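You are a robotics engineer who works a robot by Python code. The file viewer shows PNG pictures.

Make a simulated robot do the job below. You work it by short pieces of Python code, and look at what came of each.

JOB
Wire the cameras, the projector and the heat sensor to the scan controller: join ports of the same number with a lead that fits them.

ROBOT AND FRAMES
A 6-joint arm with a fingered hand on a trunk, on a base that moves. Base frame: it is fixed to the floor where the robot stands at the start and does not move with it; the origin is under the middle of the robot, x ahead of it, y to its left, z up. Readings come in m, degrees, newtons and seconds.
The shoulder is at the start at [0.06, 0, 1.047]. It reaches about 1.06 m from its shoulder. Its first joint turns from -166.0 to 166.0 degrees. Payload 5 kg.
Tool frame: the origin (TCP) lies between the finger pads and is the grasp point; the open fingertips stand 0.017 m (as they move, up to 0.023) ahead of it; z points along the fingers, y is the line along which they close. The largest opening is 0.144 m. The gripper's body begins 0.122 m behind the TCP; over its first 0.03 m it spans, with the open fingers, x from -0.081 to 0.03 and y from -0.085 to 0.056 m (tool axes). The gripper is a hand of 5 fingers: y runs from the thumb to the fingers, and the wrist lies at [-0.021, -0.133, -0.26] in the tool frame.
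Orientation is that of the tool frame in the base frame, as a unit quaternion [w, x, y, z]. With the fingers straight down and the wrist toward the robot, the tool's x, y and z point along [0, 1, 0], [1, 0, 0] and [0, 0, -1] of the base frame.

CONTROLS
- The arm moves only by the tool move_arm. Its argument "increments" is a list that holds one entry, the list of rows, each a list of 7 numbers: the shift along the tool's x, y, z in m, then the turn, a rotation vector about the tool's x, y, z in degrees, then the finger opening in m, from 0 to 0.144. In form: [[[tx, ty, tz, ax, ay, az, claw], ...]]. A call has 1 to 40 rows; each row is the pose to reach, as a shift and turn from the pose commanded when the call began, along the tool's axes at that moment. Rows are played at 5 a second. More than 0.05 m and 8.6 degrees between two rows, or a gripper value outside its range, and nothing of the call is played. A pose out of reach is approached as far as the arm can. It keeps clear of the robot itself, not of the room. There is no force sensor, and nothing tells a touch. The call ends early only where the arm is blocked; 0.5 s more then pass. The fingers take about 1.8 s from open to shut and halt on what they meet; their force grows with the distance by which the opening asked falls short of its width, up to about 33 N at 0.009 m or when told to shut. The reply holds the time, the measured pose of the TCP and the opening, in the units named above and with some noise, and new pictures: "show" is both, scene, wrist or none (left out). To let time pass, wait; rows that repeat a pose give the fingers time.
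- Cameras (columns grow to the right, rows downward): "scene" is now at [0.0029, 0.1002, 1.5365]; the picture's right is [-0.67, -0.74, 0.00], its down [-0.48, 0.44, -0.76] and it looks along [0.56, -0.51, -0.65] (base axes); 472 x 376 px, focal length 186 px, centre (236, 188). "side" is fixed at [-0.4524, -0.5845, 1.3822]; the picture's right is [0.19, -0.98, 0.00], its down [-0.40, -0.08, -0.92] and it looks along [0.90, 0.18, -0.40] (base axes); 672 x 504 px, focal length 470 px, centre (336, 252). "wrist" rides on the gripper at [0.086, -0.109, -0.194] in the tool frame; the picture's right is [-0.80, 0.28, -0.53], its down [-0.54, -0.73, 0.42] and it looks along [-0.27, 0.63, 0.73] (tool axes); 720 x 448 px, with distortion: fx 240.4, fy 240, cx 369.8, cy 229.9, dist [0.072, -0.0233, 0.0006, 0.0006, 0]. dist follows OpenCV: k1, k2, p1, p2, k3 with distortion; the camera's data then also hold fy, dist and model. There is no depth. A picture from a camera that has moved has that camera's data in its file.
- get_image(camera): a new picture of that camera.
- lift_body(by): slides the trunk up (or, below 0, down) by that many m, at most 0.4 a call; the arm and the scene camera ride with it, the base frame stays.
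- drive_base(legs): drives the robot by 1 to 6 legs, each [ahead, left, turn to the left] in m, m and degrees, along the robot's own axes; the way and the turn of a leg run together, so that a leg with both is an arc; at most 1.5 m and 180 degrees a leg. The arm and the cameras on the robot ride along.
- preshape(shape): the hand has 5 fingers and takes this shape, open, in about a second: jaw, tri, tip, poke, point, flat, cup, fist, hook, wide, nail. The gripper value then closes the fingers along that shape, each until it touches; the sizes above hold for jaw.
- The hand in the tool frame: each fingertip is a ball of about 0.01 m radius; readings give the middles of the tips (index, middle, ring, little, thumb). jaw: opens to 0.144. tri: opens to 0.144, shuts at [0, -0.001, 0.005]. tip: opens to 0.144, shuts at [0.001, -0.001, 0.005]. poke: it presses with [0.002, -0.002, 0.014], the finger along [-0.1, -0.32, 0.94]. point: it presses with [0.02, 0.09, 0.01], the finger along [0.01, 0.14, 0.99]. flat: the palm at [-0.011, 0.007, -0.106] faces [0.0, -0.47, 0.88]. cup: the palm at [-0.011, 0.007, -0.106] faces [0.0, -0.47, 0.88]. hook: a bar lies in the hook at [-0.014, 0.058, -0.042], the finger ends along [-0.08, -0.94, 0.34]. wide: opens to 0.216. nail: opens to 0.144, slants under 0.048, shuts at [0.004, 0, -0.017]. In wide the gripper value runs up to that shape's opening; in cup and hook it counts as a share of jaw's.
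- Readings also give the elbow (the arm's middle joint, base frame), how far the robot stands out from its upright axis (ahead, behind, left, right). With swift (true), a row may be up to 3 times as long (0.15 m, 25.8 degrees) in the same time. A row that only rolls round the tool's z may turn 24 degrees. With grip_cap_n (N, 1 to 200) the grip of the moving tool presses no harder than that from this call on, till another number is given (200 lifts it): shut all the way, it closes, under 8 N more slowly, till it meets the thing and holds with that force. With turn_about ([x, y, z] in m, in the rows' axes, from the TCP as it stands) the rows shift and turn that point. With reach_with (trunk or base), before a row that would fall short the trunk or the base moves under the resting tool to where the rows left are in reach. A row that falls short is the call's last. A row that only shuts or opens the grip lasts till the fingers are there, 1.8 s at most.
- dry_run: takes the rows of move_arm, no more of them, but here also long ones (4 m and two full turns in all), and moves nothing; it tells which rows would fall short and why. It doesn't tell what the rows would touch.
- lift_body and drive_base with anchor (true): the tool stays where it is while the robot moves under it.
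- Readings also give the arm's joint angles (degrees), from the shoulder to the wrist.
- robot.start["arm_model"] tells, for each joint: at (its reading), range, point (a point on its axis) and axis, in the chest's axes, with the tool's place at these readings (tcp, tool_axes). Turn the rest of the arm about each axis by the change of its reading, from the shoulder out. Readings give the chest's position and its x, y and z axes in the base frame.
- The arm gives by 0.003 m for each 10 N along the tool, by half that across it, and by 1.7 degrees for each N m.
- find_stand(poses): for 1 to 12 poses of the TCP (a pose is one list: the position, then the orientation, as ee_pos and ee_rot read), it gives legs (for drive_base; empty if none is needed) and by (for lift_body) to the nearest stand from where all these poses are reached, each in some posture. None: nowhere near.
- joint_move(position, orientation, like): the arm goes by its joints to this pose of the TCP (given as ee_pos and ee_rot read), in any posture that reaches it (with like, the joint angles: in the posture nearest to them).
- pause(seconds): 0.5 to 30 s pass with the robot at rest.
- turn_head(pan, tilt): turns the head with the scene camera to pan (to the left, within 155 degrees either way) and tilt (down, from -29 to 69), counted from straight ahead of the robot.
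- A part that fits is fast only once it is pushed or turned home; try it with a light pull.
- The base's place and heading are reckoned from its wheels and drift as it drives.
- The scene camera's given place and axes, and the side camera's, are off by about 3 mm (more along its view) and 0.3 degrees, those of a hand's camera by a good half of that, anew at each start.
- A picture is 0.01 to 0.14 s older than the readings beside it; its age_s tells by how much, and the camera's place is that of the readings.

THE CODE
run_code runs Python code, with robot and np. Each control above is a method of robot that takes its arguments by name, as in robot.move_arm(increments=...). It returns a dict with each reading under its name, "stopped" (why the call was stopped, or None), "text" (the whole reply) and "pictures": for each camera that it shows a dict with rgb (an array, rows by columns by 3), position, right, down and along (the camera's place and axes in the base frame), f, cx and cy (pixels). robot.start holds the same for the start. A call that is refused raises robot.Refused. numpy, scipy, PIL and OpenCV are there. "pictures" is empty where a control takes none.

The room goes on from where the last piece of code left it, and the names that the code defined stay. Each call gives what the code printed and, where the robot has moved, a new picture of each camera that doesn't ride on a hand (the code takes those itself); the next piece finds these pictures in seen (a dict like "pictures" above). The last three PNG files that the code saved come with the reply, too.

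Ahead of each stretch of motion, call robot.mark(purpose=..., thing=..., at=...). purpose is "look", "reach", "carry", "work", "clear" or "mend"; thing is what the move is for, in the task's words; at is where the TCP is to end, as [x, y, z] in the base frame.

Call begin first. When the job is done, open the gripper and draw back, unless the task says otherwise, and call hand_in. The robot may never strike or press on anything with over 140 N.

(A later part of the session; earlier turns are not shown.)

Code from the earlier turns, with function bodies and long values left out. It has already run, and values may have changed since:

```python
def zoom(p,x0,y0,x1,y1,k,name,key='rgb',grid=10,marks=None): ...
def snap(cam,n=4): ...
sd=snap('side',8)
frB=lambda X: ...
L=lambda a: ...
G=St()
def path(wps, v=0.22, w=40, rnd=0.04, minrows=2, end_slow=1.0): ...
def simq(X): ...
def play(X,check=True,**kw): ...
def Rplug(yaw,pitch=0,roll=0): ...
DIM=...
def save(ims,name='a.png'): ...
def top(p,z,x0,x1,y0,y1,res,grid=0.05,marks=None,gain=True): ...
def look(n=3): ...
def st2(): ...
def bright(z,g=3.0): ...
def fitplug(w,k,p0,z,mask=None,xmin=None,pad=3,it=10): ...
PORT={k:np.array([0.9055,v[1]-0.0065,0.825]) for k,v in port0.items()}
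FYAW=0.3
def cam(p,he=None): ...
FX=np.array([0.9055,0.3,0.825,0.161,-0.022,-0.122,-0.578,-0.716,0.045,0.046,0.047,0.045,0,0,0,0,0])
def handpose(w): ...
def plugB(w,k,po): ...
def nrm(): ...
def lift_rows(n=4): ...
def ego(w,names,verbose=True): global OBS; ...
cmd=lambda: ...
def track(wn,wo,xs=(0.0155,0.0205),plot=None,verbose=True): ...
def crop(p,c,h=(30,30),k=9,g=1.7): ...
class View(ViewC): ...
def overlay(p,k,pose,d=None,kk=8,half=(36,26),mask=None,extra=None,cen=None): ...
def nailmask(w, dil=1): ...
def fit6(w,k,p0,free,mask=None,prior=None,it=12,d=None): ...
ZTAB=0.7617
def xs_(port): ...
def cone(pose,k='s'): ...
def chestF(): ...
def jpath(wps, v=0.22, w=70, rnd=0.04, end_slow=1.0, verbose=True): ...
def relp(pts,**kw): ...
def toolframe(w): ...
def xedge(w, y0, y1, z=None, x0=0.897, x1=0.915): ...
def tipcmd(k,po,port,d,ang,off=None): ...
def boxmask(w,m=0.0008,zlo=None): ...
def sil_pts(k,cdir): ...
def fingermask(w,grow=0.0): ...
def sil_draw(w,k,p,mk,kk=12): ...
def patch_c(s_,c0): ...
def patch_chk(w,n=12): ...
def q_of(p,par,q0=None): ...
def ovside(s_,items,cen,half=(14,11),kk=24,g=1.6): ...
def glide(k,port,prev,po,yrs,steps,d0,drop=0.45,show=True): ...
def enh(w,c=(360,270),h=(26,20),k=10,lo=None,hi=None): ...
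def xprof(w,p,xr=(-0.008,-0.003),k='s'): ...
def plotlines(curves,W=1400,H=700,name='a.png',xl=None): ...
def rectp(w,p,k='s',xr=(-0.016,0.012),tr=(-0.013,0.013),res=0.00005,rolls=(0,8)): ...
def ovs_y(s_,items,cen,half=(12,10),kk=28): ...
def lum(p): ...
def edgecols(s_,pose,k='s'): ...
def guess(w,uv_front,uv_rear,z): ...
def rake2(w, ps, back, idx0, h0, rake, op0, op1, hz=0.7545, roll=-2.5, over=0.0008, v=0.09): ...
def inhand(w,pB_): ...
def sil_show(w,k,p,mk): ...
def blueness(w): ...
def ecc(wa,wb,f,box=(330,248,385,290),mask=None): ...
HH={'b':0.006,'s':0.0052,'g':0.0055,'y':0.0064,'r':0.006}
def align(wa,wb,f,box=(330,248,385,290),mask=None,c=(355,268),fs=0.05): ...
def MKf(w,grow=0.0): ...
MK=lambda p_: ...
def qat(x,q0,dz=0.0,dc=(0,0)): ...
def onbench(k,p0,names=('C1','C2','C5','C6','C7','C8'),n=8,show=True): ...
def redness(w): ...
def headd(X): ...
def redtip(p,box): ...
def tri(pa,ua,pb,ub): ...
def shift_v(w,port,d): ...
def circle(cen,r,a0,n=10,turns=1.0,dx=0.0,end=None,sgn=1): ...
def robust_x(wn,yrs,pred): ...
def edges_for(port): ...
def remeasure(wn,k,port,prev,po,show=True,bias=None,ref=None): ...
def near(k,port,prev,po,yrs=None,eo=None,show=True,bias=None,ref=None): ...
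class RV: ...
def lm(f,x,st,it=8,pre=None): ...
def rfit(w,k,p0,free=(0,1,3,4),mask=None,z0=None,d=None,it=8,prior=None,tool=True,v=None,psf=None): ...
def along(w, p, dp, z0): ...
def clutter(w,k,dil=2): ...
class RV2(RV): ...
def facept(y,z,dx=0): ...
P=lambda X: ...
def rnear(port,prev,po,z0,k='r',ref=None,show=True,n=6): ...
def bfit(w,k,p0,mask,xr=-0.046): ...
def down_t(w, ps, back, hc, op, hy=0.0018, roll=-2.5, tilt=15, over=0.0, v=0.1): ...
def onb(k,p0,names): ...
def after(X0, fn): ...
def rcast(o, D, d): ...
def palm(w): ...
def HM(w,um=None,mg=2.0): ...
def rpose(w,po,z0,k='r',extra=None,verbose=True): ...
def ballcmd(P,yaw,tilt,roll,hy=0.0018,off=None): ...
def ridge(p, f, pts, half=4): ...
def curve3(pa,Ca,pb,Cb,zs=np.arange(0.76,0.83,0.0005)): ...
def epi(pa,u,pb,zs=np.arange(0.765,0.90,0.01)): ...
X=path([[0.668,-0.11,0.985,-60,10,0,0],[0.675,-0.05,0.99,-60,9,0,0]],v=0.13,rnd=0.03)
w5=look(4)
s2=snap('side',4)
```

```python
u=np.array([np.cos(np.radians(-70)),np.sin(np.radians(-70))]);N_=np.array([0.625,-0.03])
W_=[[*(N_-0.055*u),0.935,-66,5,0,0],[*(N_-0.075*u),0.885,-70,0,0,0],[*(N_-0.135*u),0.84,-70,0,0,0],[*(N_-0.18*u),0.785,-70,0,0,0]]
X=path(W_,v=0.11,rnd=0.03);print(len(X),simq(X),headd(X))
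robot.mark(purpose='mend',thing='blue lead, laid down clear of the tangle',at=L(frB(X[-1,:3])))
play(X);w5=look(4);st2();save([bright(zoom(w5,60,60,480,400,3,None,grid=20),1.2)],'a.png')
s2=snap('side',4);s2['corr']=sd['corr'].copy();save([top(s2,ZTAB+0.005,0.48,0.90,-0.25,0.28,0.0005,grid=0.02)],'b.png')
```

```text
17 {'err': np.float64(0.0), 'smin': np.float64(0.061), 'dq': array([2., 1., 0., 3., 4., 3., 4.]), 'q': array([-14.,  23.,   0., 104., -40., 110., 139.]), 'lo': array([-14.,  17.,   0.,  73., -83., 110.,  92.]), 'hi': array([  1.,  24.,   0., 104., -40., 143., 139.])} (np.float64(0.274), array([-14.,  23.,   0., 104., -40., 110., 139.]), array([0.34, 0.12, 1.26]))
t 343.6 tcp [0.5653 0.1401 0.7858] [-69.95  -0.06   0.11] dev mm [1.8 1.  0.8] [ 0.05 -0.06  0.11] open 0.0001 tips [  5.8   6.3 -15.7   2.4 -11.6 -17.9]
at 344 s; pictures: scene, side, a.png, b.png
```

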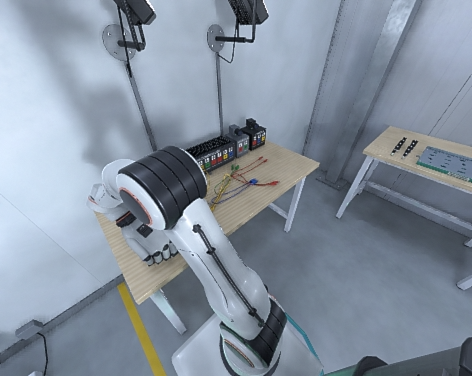

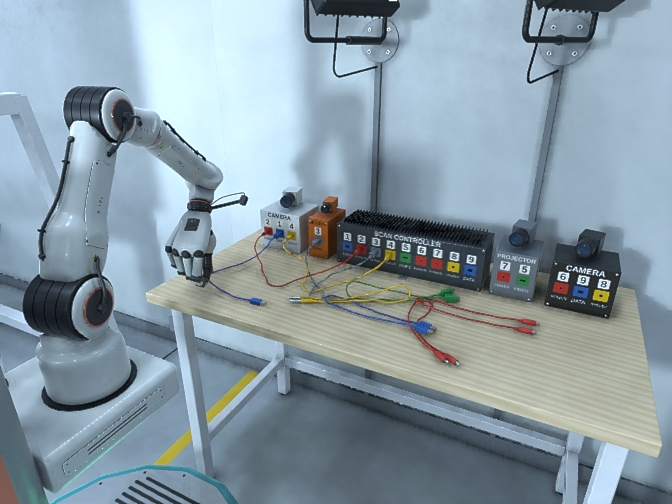

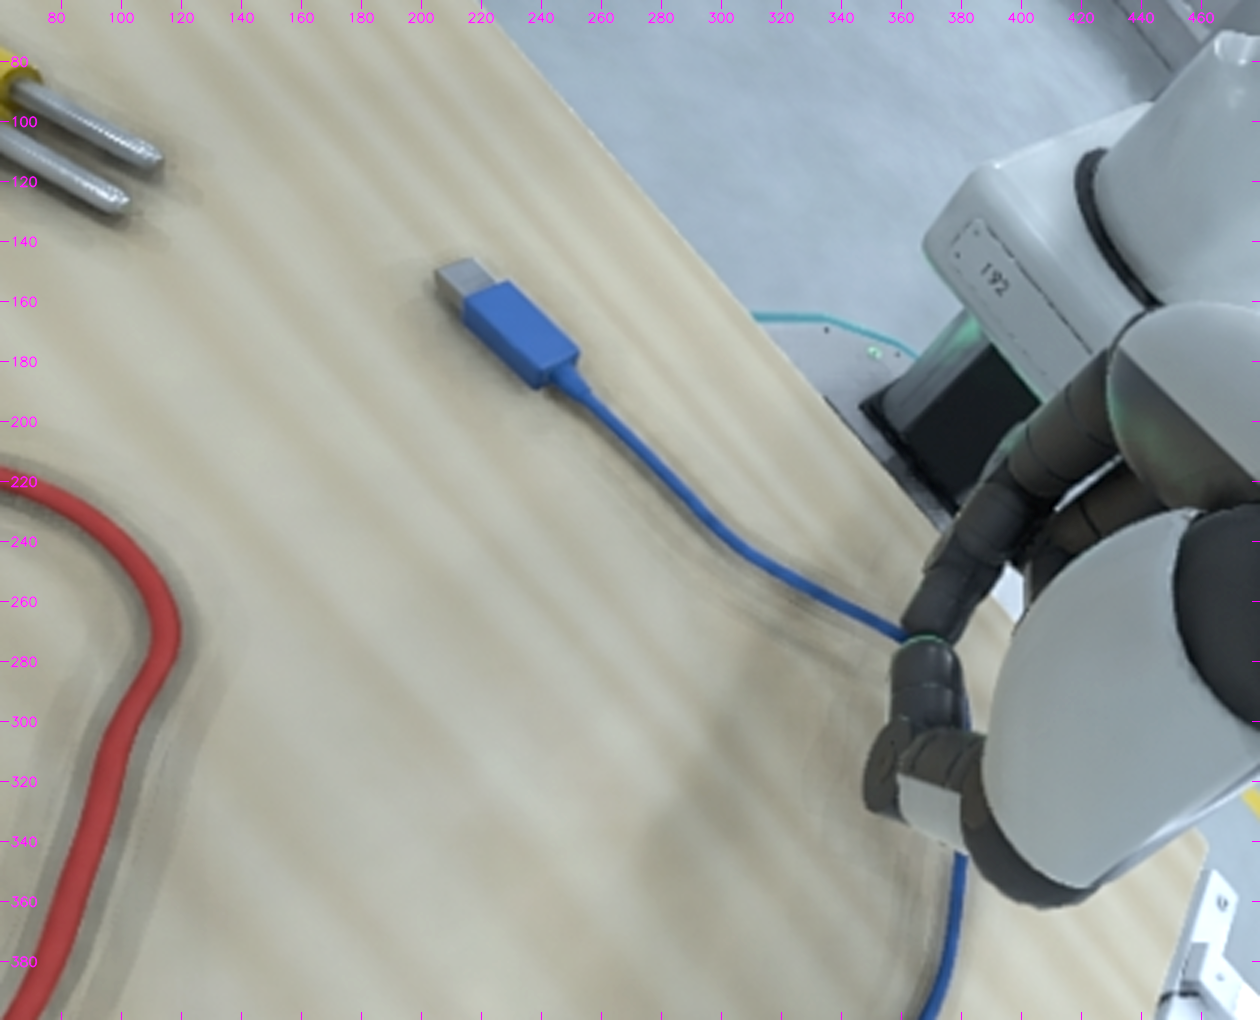

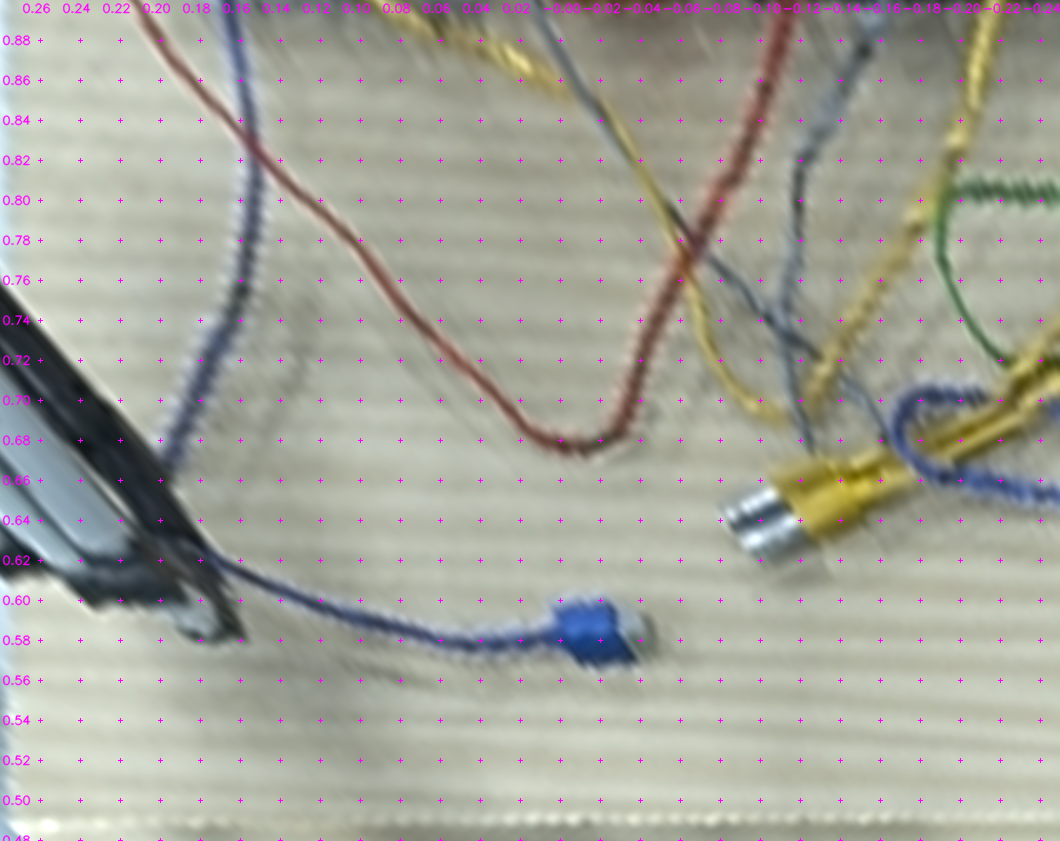

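```python
c0=G.cp.copy();pr=G.cpar.copy();hv=[0.583,-0.006,0.797,-86,13,-3,0.027]
robot.mark(purpose='reach',thing='free plug of the blue lead',at=L(frB(hv[:3])))
play([np.r_[c0+[0,0,-0.004],pr,0.02]],grip_cap_n=5)
X=jpath([[*(c0+[0,-0.01,0.028]),*pr,0.024],[0.582,0.01,0.812,-84,12,-3,0.027],hv],v=0.18,w=45,rnd=0.02)
play(X);w1=look(6);st2();save([bright(zoom(w1,0,0,720,448,2,None,grid=50),1.2)],'a.png')
```

```text
rows 8 max turn 5.1 tilt -0.0 13.0 roll -3.0 -0.0 {'err': np.float64(0.0), 'smin': np.float64(0.105), 'dq': array([3., 2., 0., 1., 3., 3., 2.]), 'q': array([ -0.,  27.,   0.,  98., -52., 116., 145.]), 'lo': array([-13.,  21.,   0.,  98., -52., 109., 137.]), 'hi': array([ -0.,  27.,   0., 104., -39., 118., 145.])}
t 346.4 tcp [ 0.5851 -0.0056  0.7961] [-85.84  12.68  -3.03] dev mm [ 2.1  0.4 -0.9] [ 0.16 -0.32 -0.03] open 0.0255 tips [  4.1  22.9 -15.6   3.1 -25.  -18.5]
at 346 s; pictures: scene, side, a.png
```

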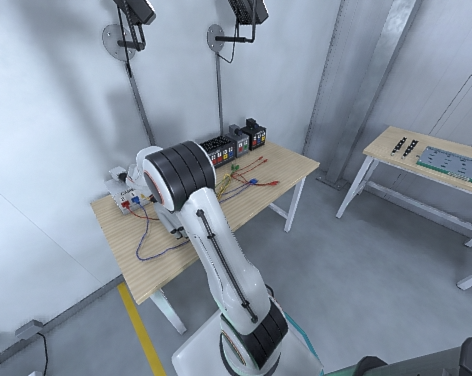

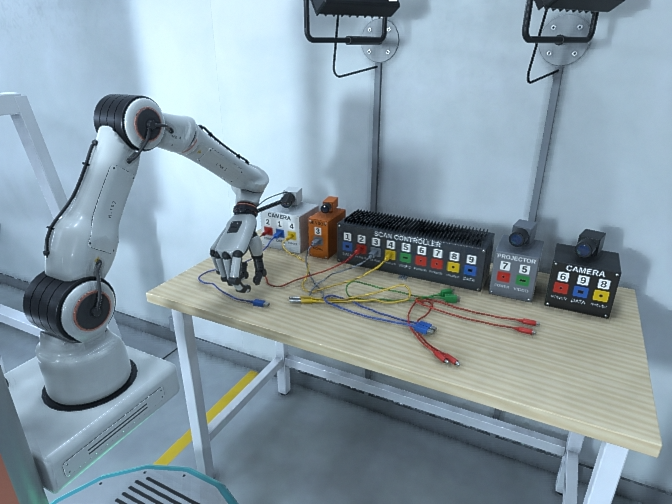

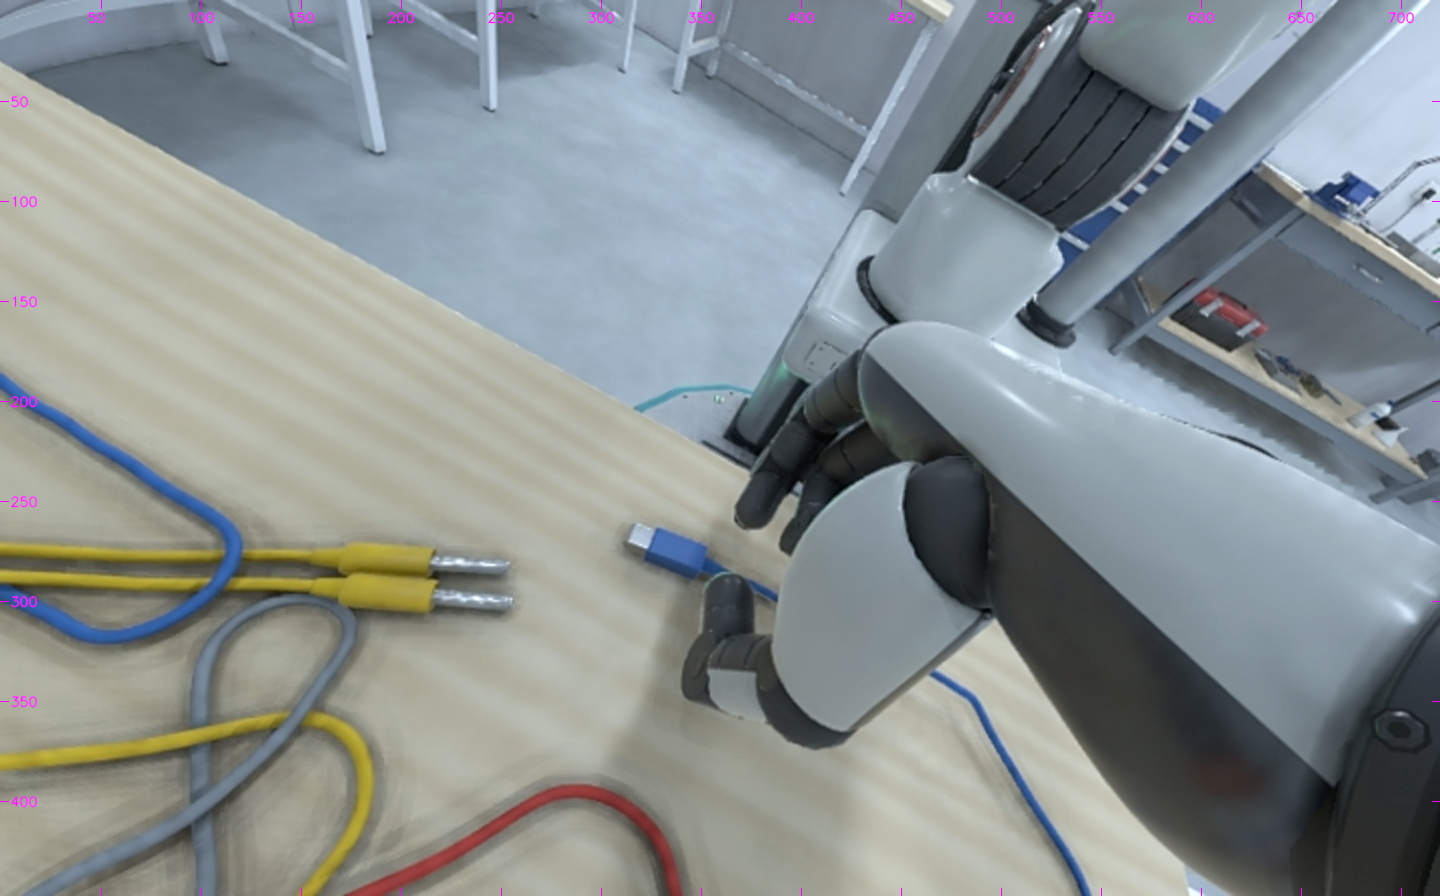

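```python
w1['corr']=np.zeros(6);c,Rc=cam(w1);w1['corr'][:3]=Rc.T@np.array([0,0,0.0005]);z=ZTAB+HH['b']
g0=guess(w1,(324,272),(350,283),z);ps,rm=fitplug(w1,'b',np.r_[g0[:2],z,g0[2],0,0],z,nailmask(w1,1));ps,rm=fitplug(w1,'b',ps,z,nailmask(w1,1));print(ps,rm)
print(fit6(w1,'b',ps,[0,1,2,3,4,5],nailmask(w1,1)))
save([overlay(w1,'b',ps,kk=12,half=(36,28),cen=(340,277))])
X=down_t(w1,ps,0.0185,0.0128,0.025,roll=-3,tilt=13,v=0.08);print(X[-1],simq(X))
```

```text
[  0.5804  -0.0443   0.7677 -82.0771   0.       0.    ] (2.95, 5.31)
(array([  0.5806,  -0.0443,   0.768 , -82.1065,  -0.0663,   0.3962]), array([0.0001, 0.    , 0.0002, 0.2314, 0.4063, 0.4982]), (2.92, 5.23))
[  0.574   -0.0259   0.7578 -82.2191  13.2557  -2.9471   0.025 ] {'err': np.float64(0.0), 'smin': np.float64(0.105), 'dq': array([0., 1., 0., 2., 1., 3., 1.]), 'q': array([  1.,  28.,   0., 103., -50., 107., 148.]), 'lo': array([ -0.,  27.,   0.,  98., -52., 107., 145.]), 'hi': array([  1.,  28.,   0., 103., -50., 116., 148.])}
at 346 s; pictures: a.png
```

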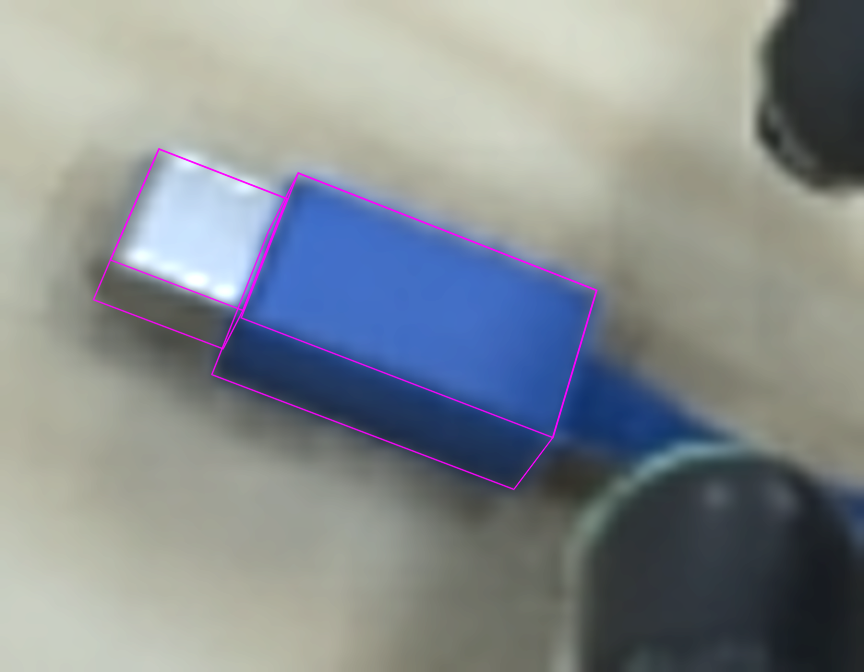

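```python
robot.mark(purpose='reach',thing='free plug of the blue lead',at=L(frB(X[-1,:3])))
play(X);w2=look(8);st2();w2['corr']=w1['corr'].copy()
p2,rm=fitplug(w2,'b',ps,z,nailmask(w2,1));o,R=handpose(w2);print(p2,rm,'hand',o,'in hand',inhand(w2,p2),'tips',[(o+R@(t*[1,-1,-1])-[0,0,ZTAB]).round(4) for t in G.tips])
print(fit6(w2,'b',p2,[0,1,2,3],nailmask(w2,1)))
save([overlay(w2,'b',p2,kk=10,half=(40,34),cen=(362,276))])
```

```text
t 348.0 tcp [ 0.5764 -0.0265  0.7579] [-82.15  13.36  -3.03] dev mm [ 2.4 -0.5  0.1] [ 0.07  0.1  -0.08] open 0.0256 tips [  4.1  22.9 -15.6   3.4 -24.4 -18.3]
[  0.5806  -0.0441   0.7677 -82.4694   0.       0.    ] (5.72, 6.61) hand [ 0.5755 -0.0272  0.758 ] in hand [  0.0193   0.0022   0.0056  -0.3136 -13.4398   2.9789] tips [array([ 0.5538, -0.0305,  0.0136]), array([ 0.6005, -0.0228,  0.0135])]
(array([  0.5804,  -0.0441,   0.7673, -82.34  ,   0.    ,   0.    ]), array([0.0003, 0.    , 0.0004, 0.1894]), (5.77, 6.61))
at 348 s; pictures: scene, side, a.png
```

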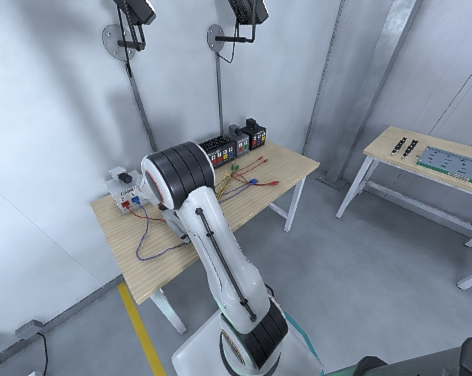

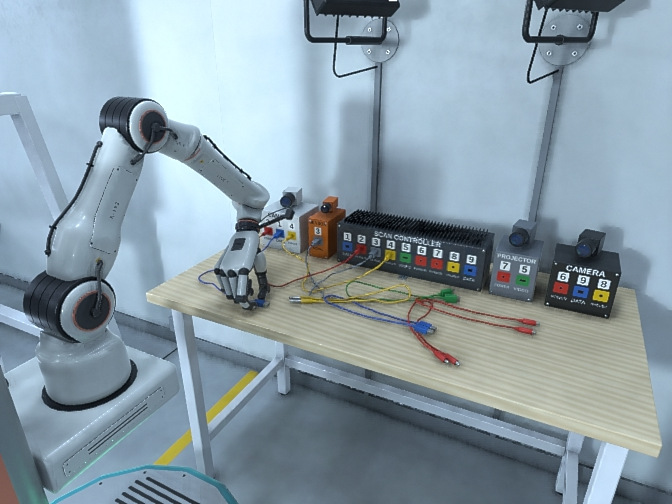

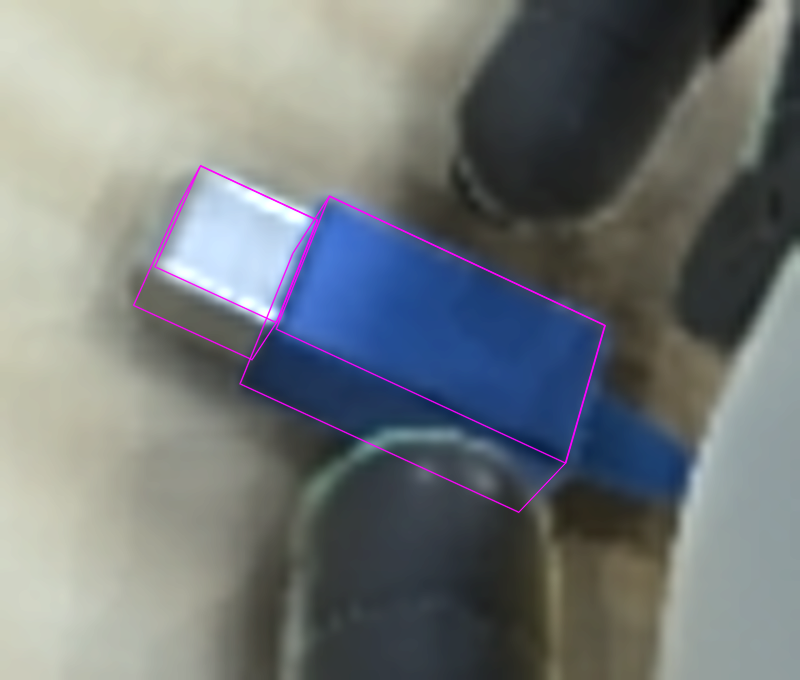

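```python
play([np.r_[G.cp-[0,0,0.0008],G.cpar,0.0]],grip_cap_n=5);play([np.r_[G.cp,G.cpar,0.0]],grip_cap_n=14)
w3=look(8);st2();w3['corr']=w1['corr'].copy()
p3,rm=fitplug(w3,'b',p2,z,HM(w3));ph=inhand(w3,p3);Rp=Rplug(*ph[3:]);Z0=ph[2]-(ph[0]-0.004)*Rp[2,0]/Rp[0,0];print(p3,rm,handpose(w3)[0],'in hand',ph,Z0)
print(fit6(w3,'b',p3,[0,1,3,4,5],HM(w3)))
save([overlay(w3,'b',p3,kk=10,half=(36,30),cen=(362,276)),crop(w3,(362,276),(36,30),10,1.3)])
```

```text
t 350.0 tcp [ 0.577  -0.0255  0.7567] [-82.22  13.28  -3.07] dev mm [ 3.   0.4 -0.3] [-0.    0.02 -0.12] open 0.0105 tips [  4.3  14.5 -15.7   3.  -18.4 -17.9]
[  0.5821  -0.0439   0.7677 -79.0335   0.       0.    ] (3.85, 6.0) [ 0.5761 -0.0262  0.7567] in hand [  0.0204   0.003    0.0067   3.2865 -13.1484   3.845 ] 0.010493644281786372
(array([  0.5821,  -0.0439,   0.7677, -79.3037,  -0.5992,  -1.5908]), array([0.0001, 0.0001, 0.3684, 0.5169, 0.9995]), (3.89, 5.85))
at 350 s; pictures: scene, side, a.png
```

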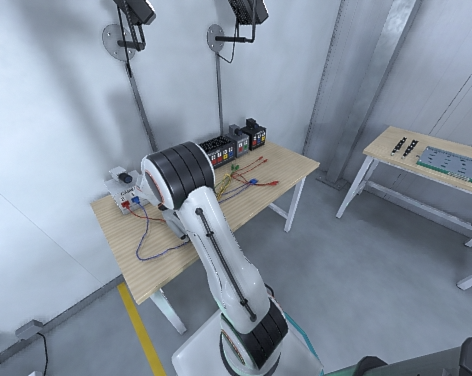

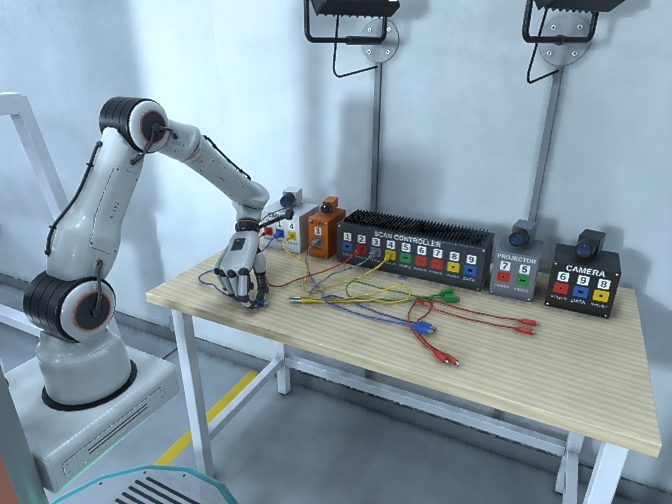

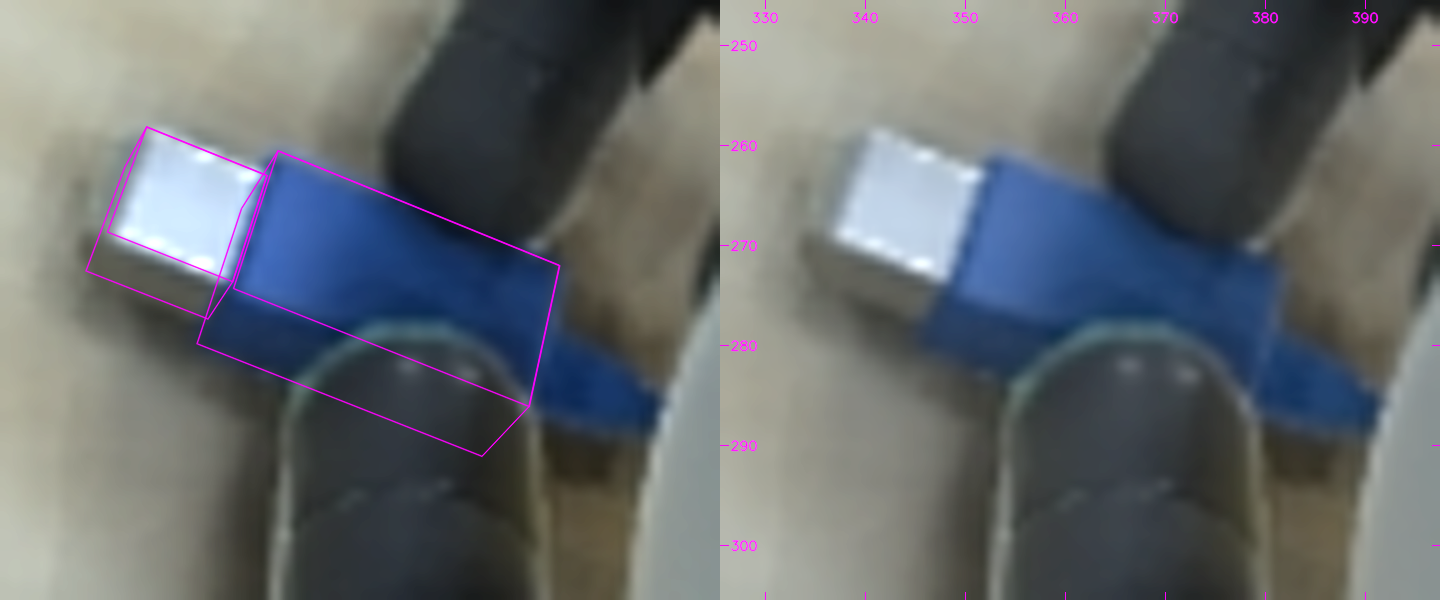

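```python
po=ph.copy();OFF=np.array([0.0020,-0.0015,-0.0008])
t=tipcmd('b',po,'C1',(-75,0,0),(0,0,0));print(t)
robot.mark(purpose='carry',thing='blue lead plug to port 1 of the scan controller',at=L(frB(t[:3])))
c0=cmd();X0=np.array(lift_rows(2))
X=after(X0,lambda:jpath([[c0[0]+0.025,c0[1]-0.02,0.818,-68,13.2,-3,0],[t[0]-0.05,t[1]+0.005,t[2]+0.008,t[3]-10,t[4],t[5],0],[*t,0]],v=0.16,w=50,rnd=0.025))
play(X);ws=look(8);st2();ego(ws,['C1','C5','C6','C7'])
align(w3,ws,blueness,mask=HM(ws),box=(335,252,390,292));print('off',(handpose(ws)[0]-G.cp)*1000,'tip',(plugB(ws,'b',po)[0]-PORT['C1'])*1000,plugB(ws,'b',po)[1])
save([crop(w3,(362,276),(36,28),9,1.3),crop(ws,(362,276),(36,28),9,1.3)])
save([bright(zoom(ws,150,60,500,400,3,None,grid=20),1.2)],'b.png')
```

```text
[ 0.8001 -0.1271  0.8105 -2.9598 13.2424 -3.1918]
rows 15 max turn 7.7 tilt 13.0 14.0 roll -3.0 -1.0 {'err': np.float64(0.0), 'smin': np.float64(0.102), 'dq': array([1., 2., 0., 2., 3., 5., 5.]), 'q': array([  6.,  27.,   0.,  96., -69.,  63., 105.]), 'lo': array([ -0.,  21.,   0.,  96., -69.,  63., 105.]), 'hi': array([  6.,  27.,   0., 103., -51., 110., 146.])}
t 353.8 tcp [ 0.8022 -0.1271  0.8094] [-2.97 13.13 -2.85] dev mm [ 2.1  0.1 -1.1] [-0.01 -0.11  0.35] open 0.0101 tips [  4.3  14.5 -15.7   3.2 -16.5 -18.7]
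resid [('C1', [0.01, -0.0], 0.13), ('C5', [-0.07, -0.14], 0.39), ('C6', [0.09, -0.15], 0.33), ('C7', [-0.23, 0.44], 0.61)]
corr mm [ 0.38 -0.93  0.68] [-0.023 -0.008  0.022] face [0.9068 0.3437 0.8205] [45.1  45.98 47.7  44.94]
shift [-0.11 -0.26] turn 1.03
off [ 3.1985 -2.0216 -0.9403] tip [-73.7853  -1.1672  -0.0463] [ 0.2373 -0.1284  0.2055]
at 354 s; pictures: scene, side, a.png, b.png
```

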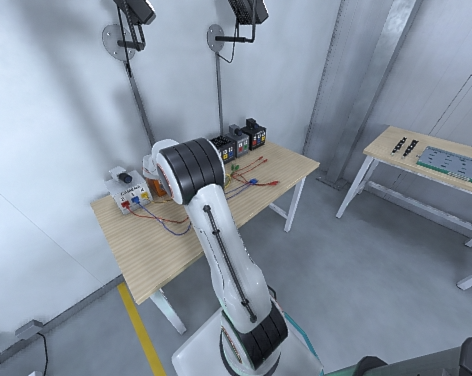

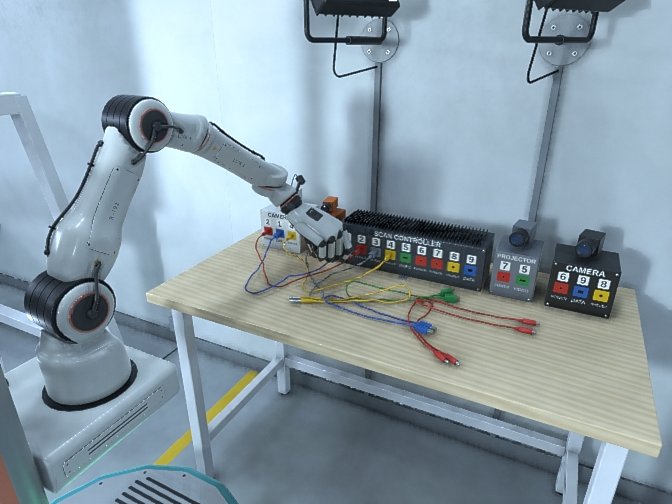

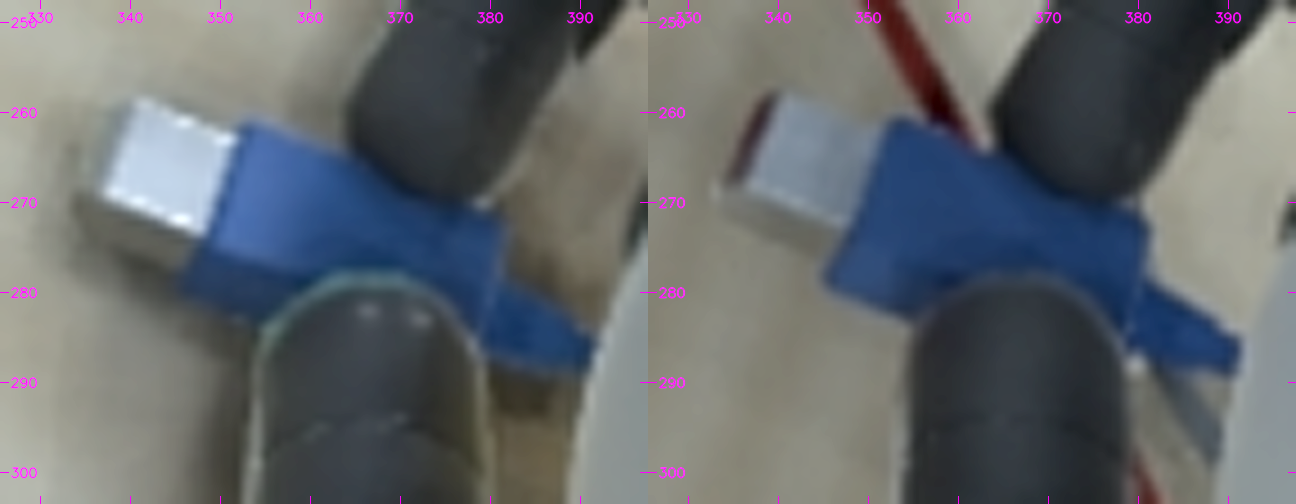

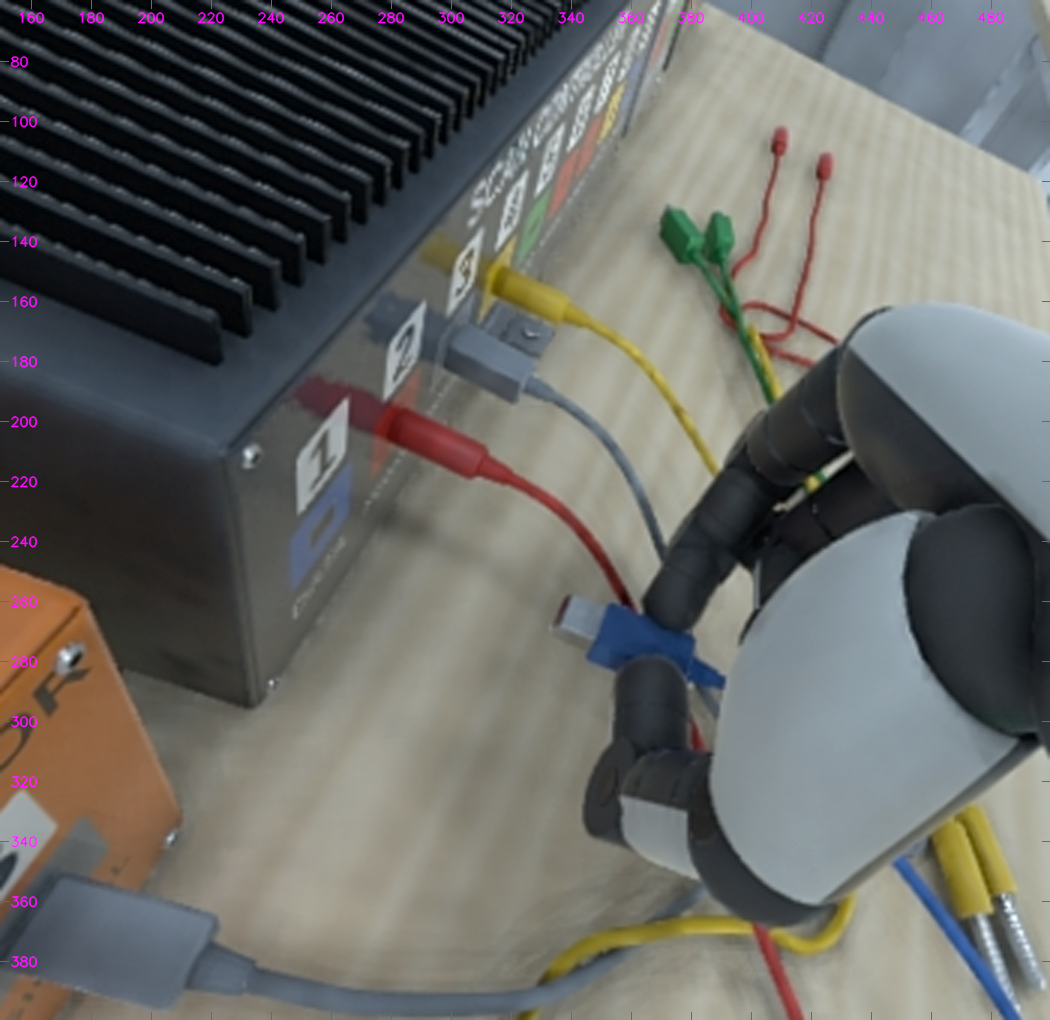

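```python
def bpose(w,k,p0,z0,free=(0,1,3,4),extra=None,prior=None):
    q=toolframe(w);mk=HM(w)|clutter(w,k)
    if extra is not None: mk|=extra
    p0=np.array(p0,float);free=list(free);v=View(q,k,p0,mk,pad=3)
    def un(x):
        p=p0.copy();p[free]=x;R=Rplug(*p[3:]);p[2]=z0+(p[0]-0.004)*R[2,0]/R[0,0];return p
    x,sg=lm(lambda x:np.r_[v.res(k,un(x)),[] if prior is None else prior(un(x))],p0[free],np.array([3e-4,3e-4,6e-4,.7,1,1])[free],8,lambda x:v.reweight(k,un(x)));p=un(x)
    print((p[:3]*1000).round(2),p[3:].round(1),'tip',((p[:3]+DIM[k][0]*Rplug(*p[3:])[:,0])*1000).round(2),'sg',sg[2:].round(1),v.rms);return p
for w_ in (w3,ws):
    bpose(w_,'b',ph,Z0,(0,1,3));bpose(w_,'b',ph,Z0,(0,1,3,4));pz=bpose(w_,'b',ph,Z0,(0,1,3,4,5))
pq=bpose(ws,'b',ph,Z0,(0,1,3))
save([overlay(toolframe(w3),'b',ph,kk=13,half=(28,24),cen=(358,272)),overlay(toolframe(ws),'b',pq,kk=13,half=(28,24),cen=(358,272))])
```

```text
[20.39  3.03  6.66] [  3.3 -13.1   3.8] tip [32.05  3.71  3.93] sg [0.2] (3.93, 5.99)
[20.15  2.71  6.11] [  2.3 -15.2   3.8] tip [31.72  3.17  2.97] sg [0.2 0.4] (3.9, 6.06)
[20.18  2.67  6.15] [  2.4 -15.   -0. ] tip [31.76  3.16  3.05] sg [0.3 0.5 0.9] (3.86, 5.77)
[20.64  2.45  6.6 ] [  2.2 -13.1   3.8] tip [32.32  2.9   3.87] sg [0.1] (3.86, 7.31)
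[20.55  2.29  6.28] [  1.6 -14.3   3.8] tip [32.17  2.61  3.32] sg [0.2 0.2] (3.82, 7.28)
[20.6   2.35  6.32] [  1.7 -14.1  -1.7] tip [32.23  2.69  3.4 ] sg [0.1 0.2 0.5] (3.78, 6.84)
[20.64  2.45  6.6 ] [  2.2 -13.1   3.8] tip [32.32  2.9   3.87] sg [0.1] (3.86, 7.31)
at 354 s; pictures: a.png
```

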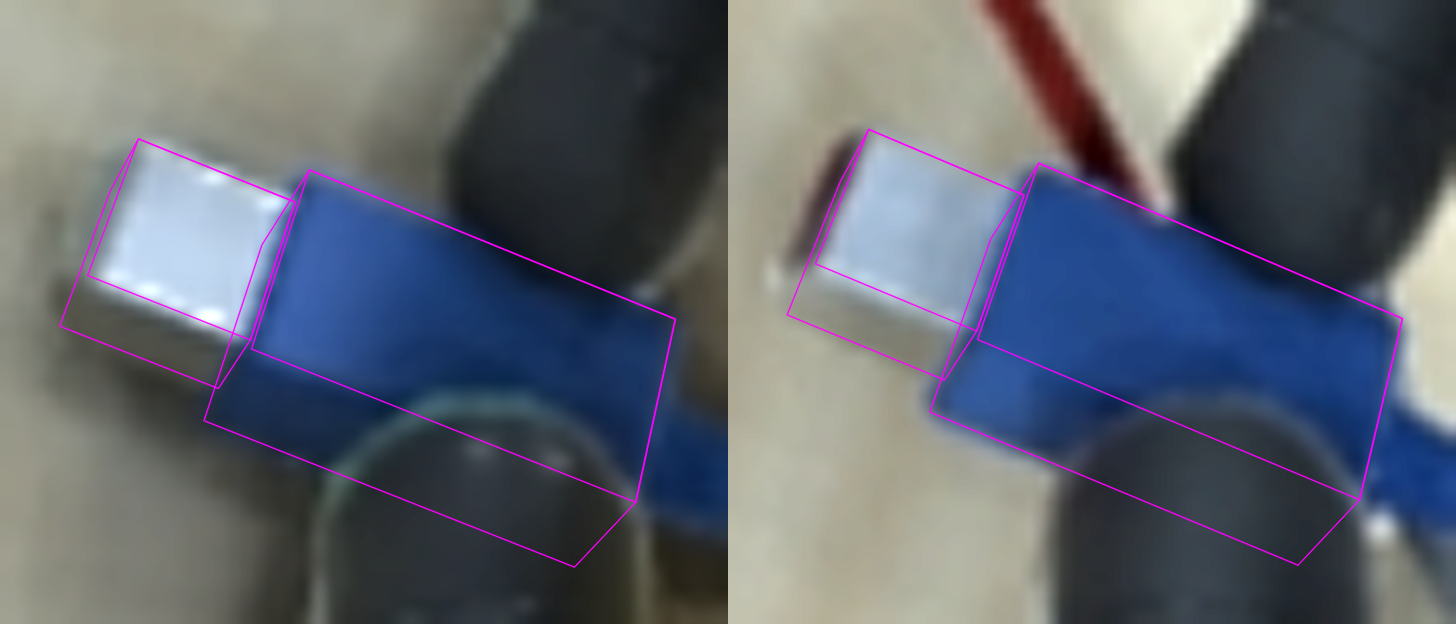

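```python
po=ph.copy();po[4]=-12.5;po=bpose(ws,'b',po,Z0,(0,1,3));OFF=handpose(ws)[0]-G.cp-[0.0006,0,0]
def bnear(port,k,prev,po,z0,ref=None,n=6):
    wn=look(n);wn['corr']=prev['corr'].copy();rf=ws if ref is None else ref
    for i in range(2): track(wn,rf,xs=xs_(port),verbose=False)
    import warnings
    with warnings.catch_warnings():
        warnings.simplefilter('ignore');e=np.array([xedge(wn,*yr)[0]-FX[0] for yr in edges_for(port)])
    try: pf=bpose(wn,k,po,z0,(0,1,3),extra=boxmask(wn,0.001))
    except Exception as ex_: pf=po.copy();print('no fit',ex_)
    t,a=plugB(wn,k,pf);t0,a0=plugB(wn,k,po);dc=(cam(wn)[0]-cam(dict(wn,corr=prev['corr']))[0])*1000
    print('dev',((G.mp-G.cp)*1000).round(1),'tips',(G.tips.ravel()*1000).round(1),'hand-cmd',((handpose(wn)[0]-G.cp)*1000).round(2),'edge',(np.nanpercentile(e,[25,50,75])*1000).round(2),'cam x',round((cam(wn)[0][0]-PORT[port][0])*1000,1),'track',dc.round(1))
    print('plug change',((pf-po)[[0,1,3]]*[1000,1000,1]).round(2),'>> tip',((t-PORT[port])*1000).round(2),a.round(1),'if unmoved',((t0-PORT[port])*1000).round(2))
    fl=np.r_[PORT[port],FYAW,0,0];save([overlay(wn,k,fl,kk=10,half=(36,28),cen=(357,272),extra=cone(fl,k)),crop(wn,(357,272),(36,28),10,1.6)],'a.png')
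    return wn,pf
t=tipcmd('b',po,'C1',(-5,0,0),(0,0,0.5));a=t.copy();a[:3]-=0.012*nrm();print(t)
X=path([[*a,0],[*t,0]],v=0.07,w=15,rnd=0.004,end_slow=1.6);play(X)
w5,pf=bnear('C1','b',ws,po,Z0)
```

```text
[20.71  2.55  6.79] [  2.5 -12.5   3.8] tip [32.41  3.06  4.19] sg [0.1] (3.96, 7.61)
[ 0.8692 -0.1258  0.8105 -2.2198 12.532  -2.8966]
[20.76  2.49  6.78] [  1.6 -12.5   3.8] tip [32.47  2.82  4.18] sg [0.2] (7.01, 4.75)
dev [ 1.9 -0.4 -2.1] tips [  4.3  14.5 -15.7   3.2 -16.5 -18.7] hand-cmd [ 3.03 -1.15 -1.93] edge [1.33 1.48 1.55] cam x 9.3 track [-0.   1.4  0. ]
plug change [ 0.05 -0.06 -0.89] >> tip [-4.55  0.64 -0.91] [-0.5  0.2  0.6] if unmoved [-4.6   0.89 -0.93]
at 356 s; pictures: scene, side, a.png
```

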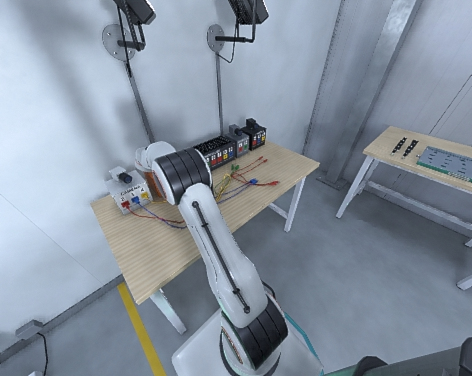

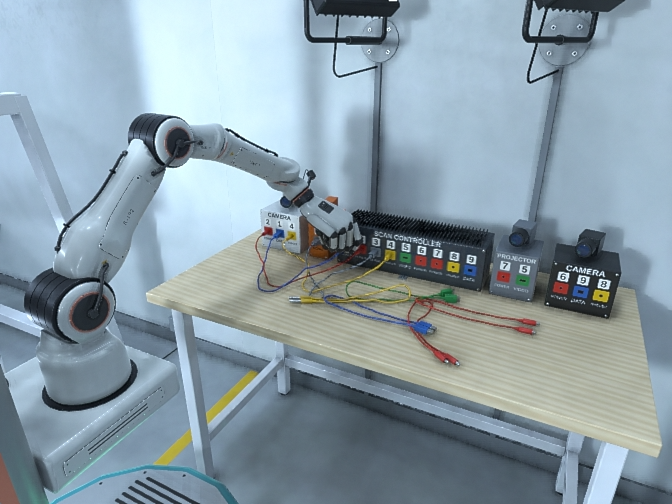

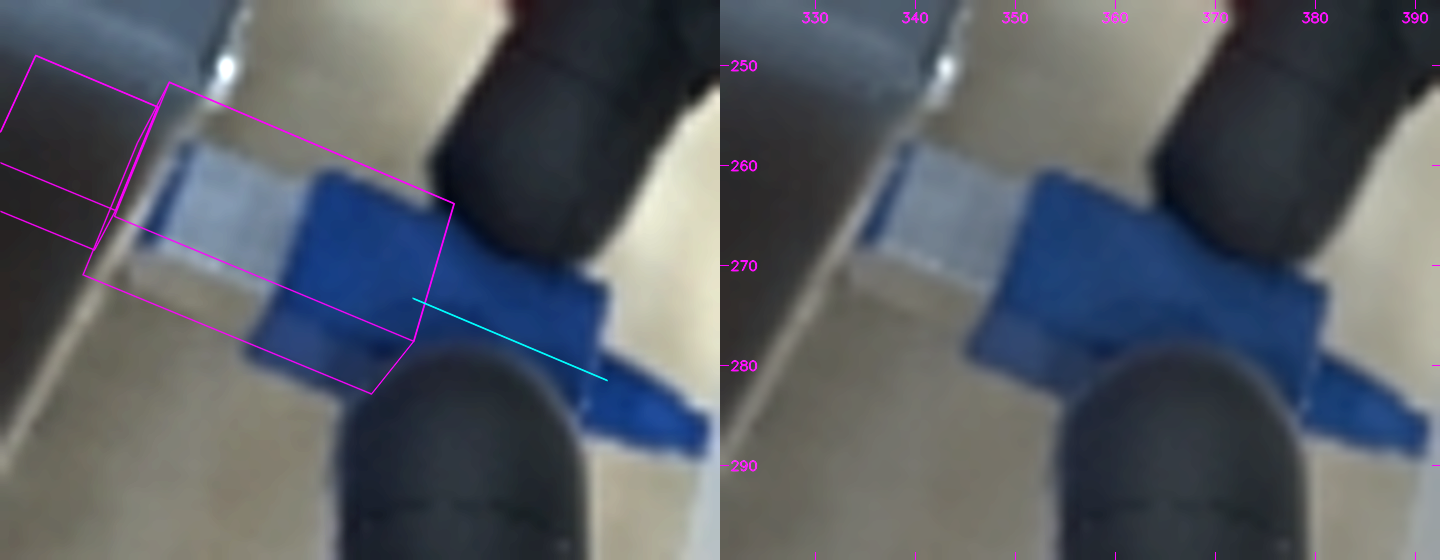

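```python
robot.mark(purpose='work',thing='blue lead plug into port 1 of the scan controller',at=L(frB(G.cp+[0.02,0,0])))
po=pf.copy();po[3]=2.0;relp([(0.8,-0.5,0.6),(1.5,-0.6,0.7)])
w6,pf=bnear('C1','b',w5,po,Z0)
```

```text
[20.8   2.51  6.77] [  1.6 -12.5   3.8] tip [32.52  2.83  4.17] sg [0.1] (6.91, 4.6)
dev [ 1.2 -1.2 -2.4] tips [  4.3  14.5 -15.7   3.2 -16.5 -18.7] hand-cmd [ 2.3  -1.49 -1.69] edge [0.88 1.02 1.11] cam x 10.1 track [-0.   0.2  0.6]
plug change [ 0.04  0.02 -0.4 ] >> tip [-3.73 -0.29  0.05] [-0.5  0.2  0.6] if unmoved [-3.78 -0.23  0.04]
at 357 s; pictures: scene, side, a.png
```

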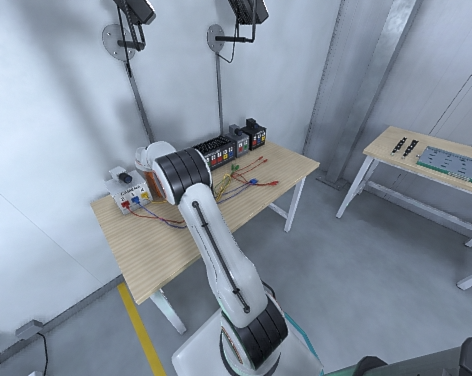

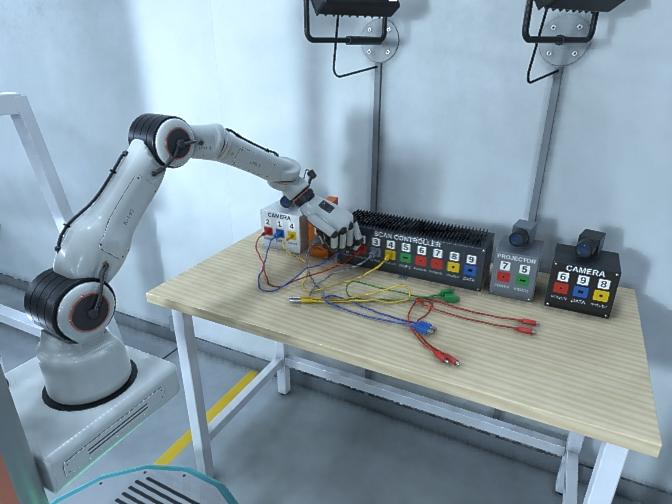

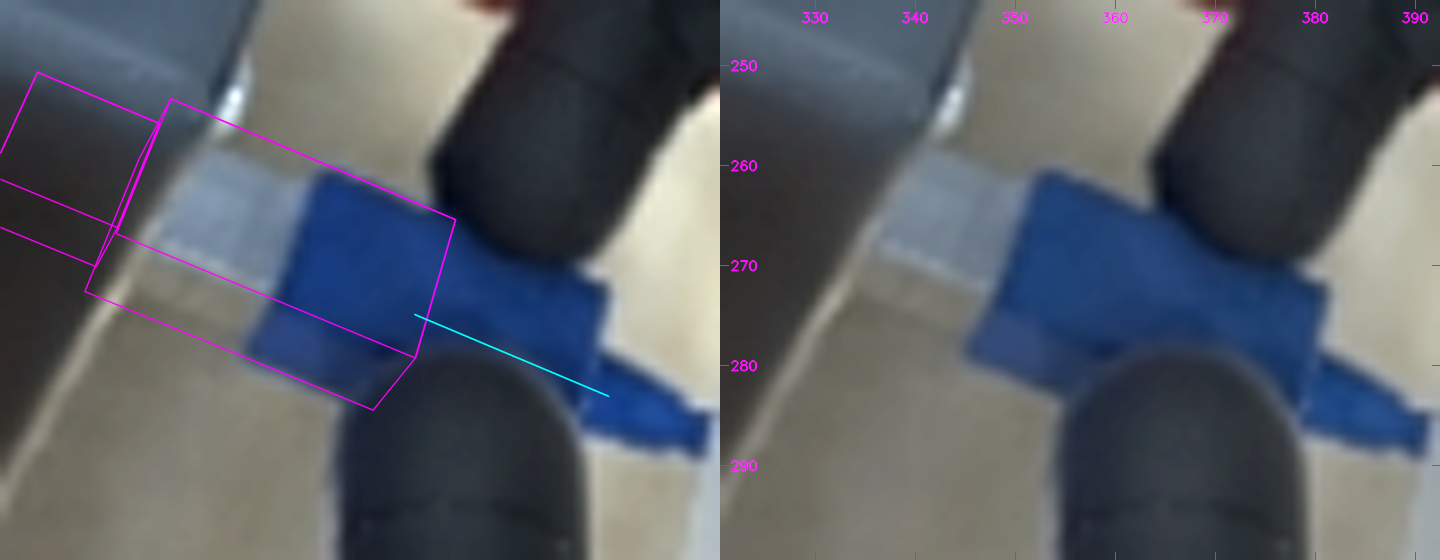

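```python
po=pf.copy();relp([(1.5,0.1,0),(3.0,0.15,0),(4.3,0.15,0),(5.5,0.15,0)],grip_cap_n=17)
w7,pf=bnear('C1','b',w6,po,Z0)
```

```text
[20.69  2.68  6.79] [  2.7 -12.5   3.8] tip [32.39  3.22  4.19] sg [0.2] (9.72, 6.99)
dev [ 0.2  0.2 -0.5] tips [  5.4  13.9 -14.3   3.2 -16.5 -18.7] hand-cmd [ 1.29 -1.72 -0.88] edge [0.49 0.58 0.64] cam x 14.5 track [ 0.  -1.7 -1. ]
plug change [-0.11  0.17  1.05] >> tip [0.64 0.01 0.87] [0.4 0.2 0.3] if unmoved [ 0.75 -0.38  0.89]
at 358 s; pictures: scene, side, a.png
```

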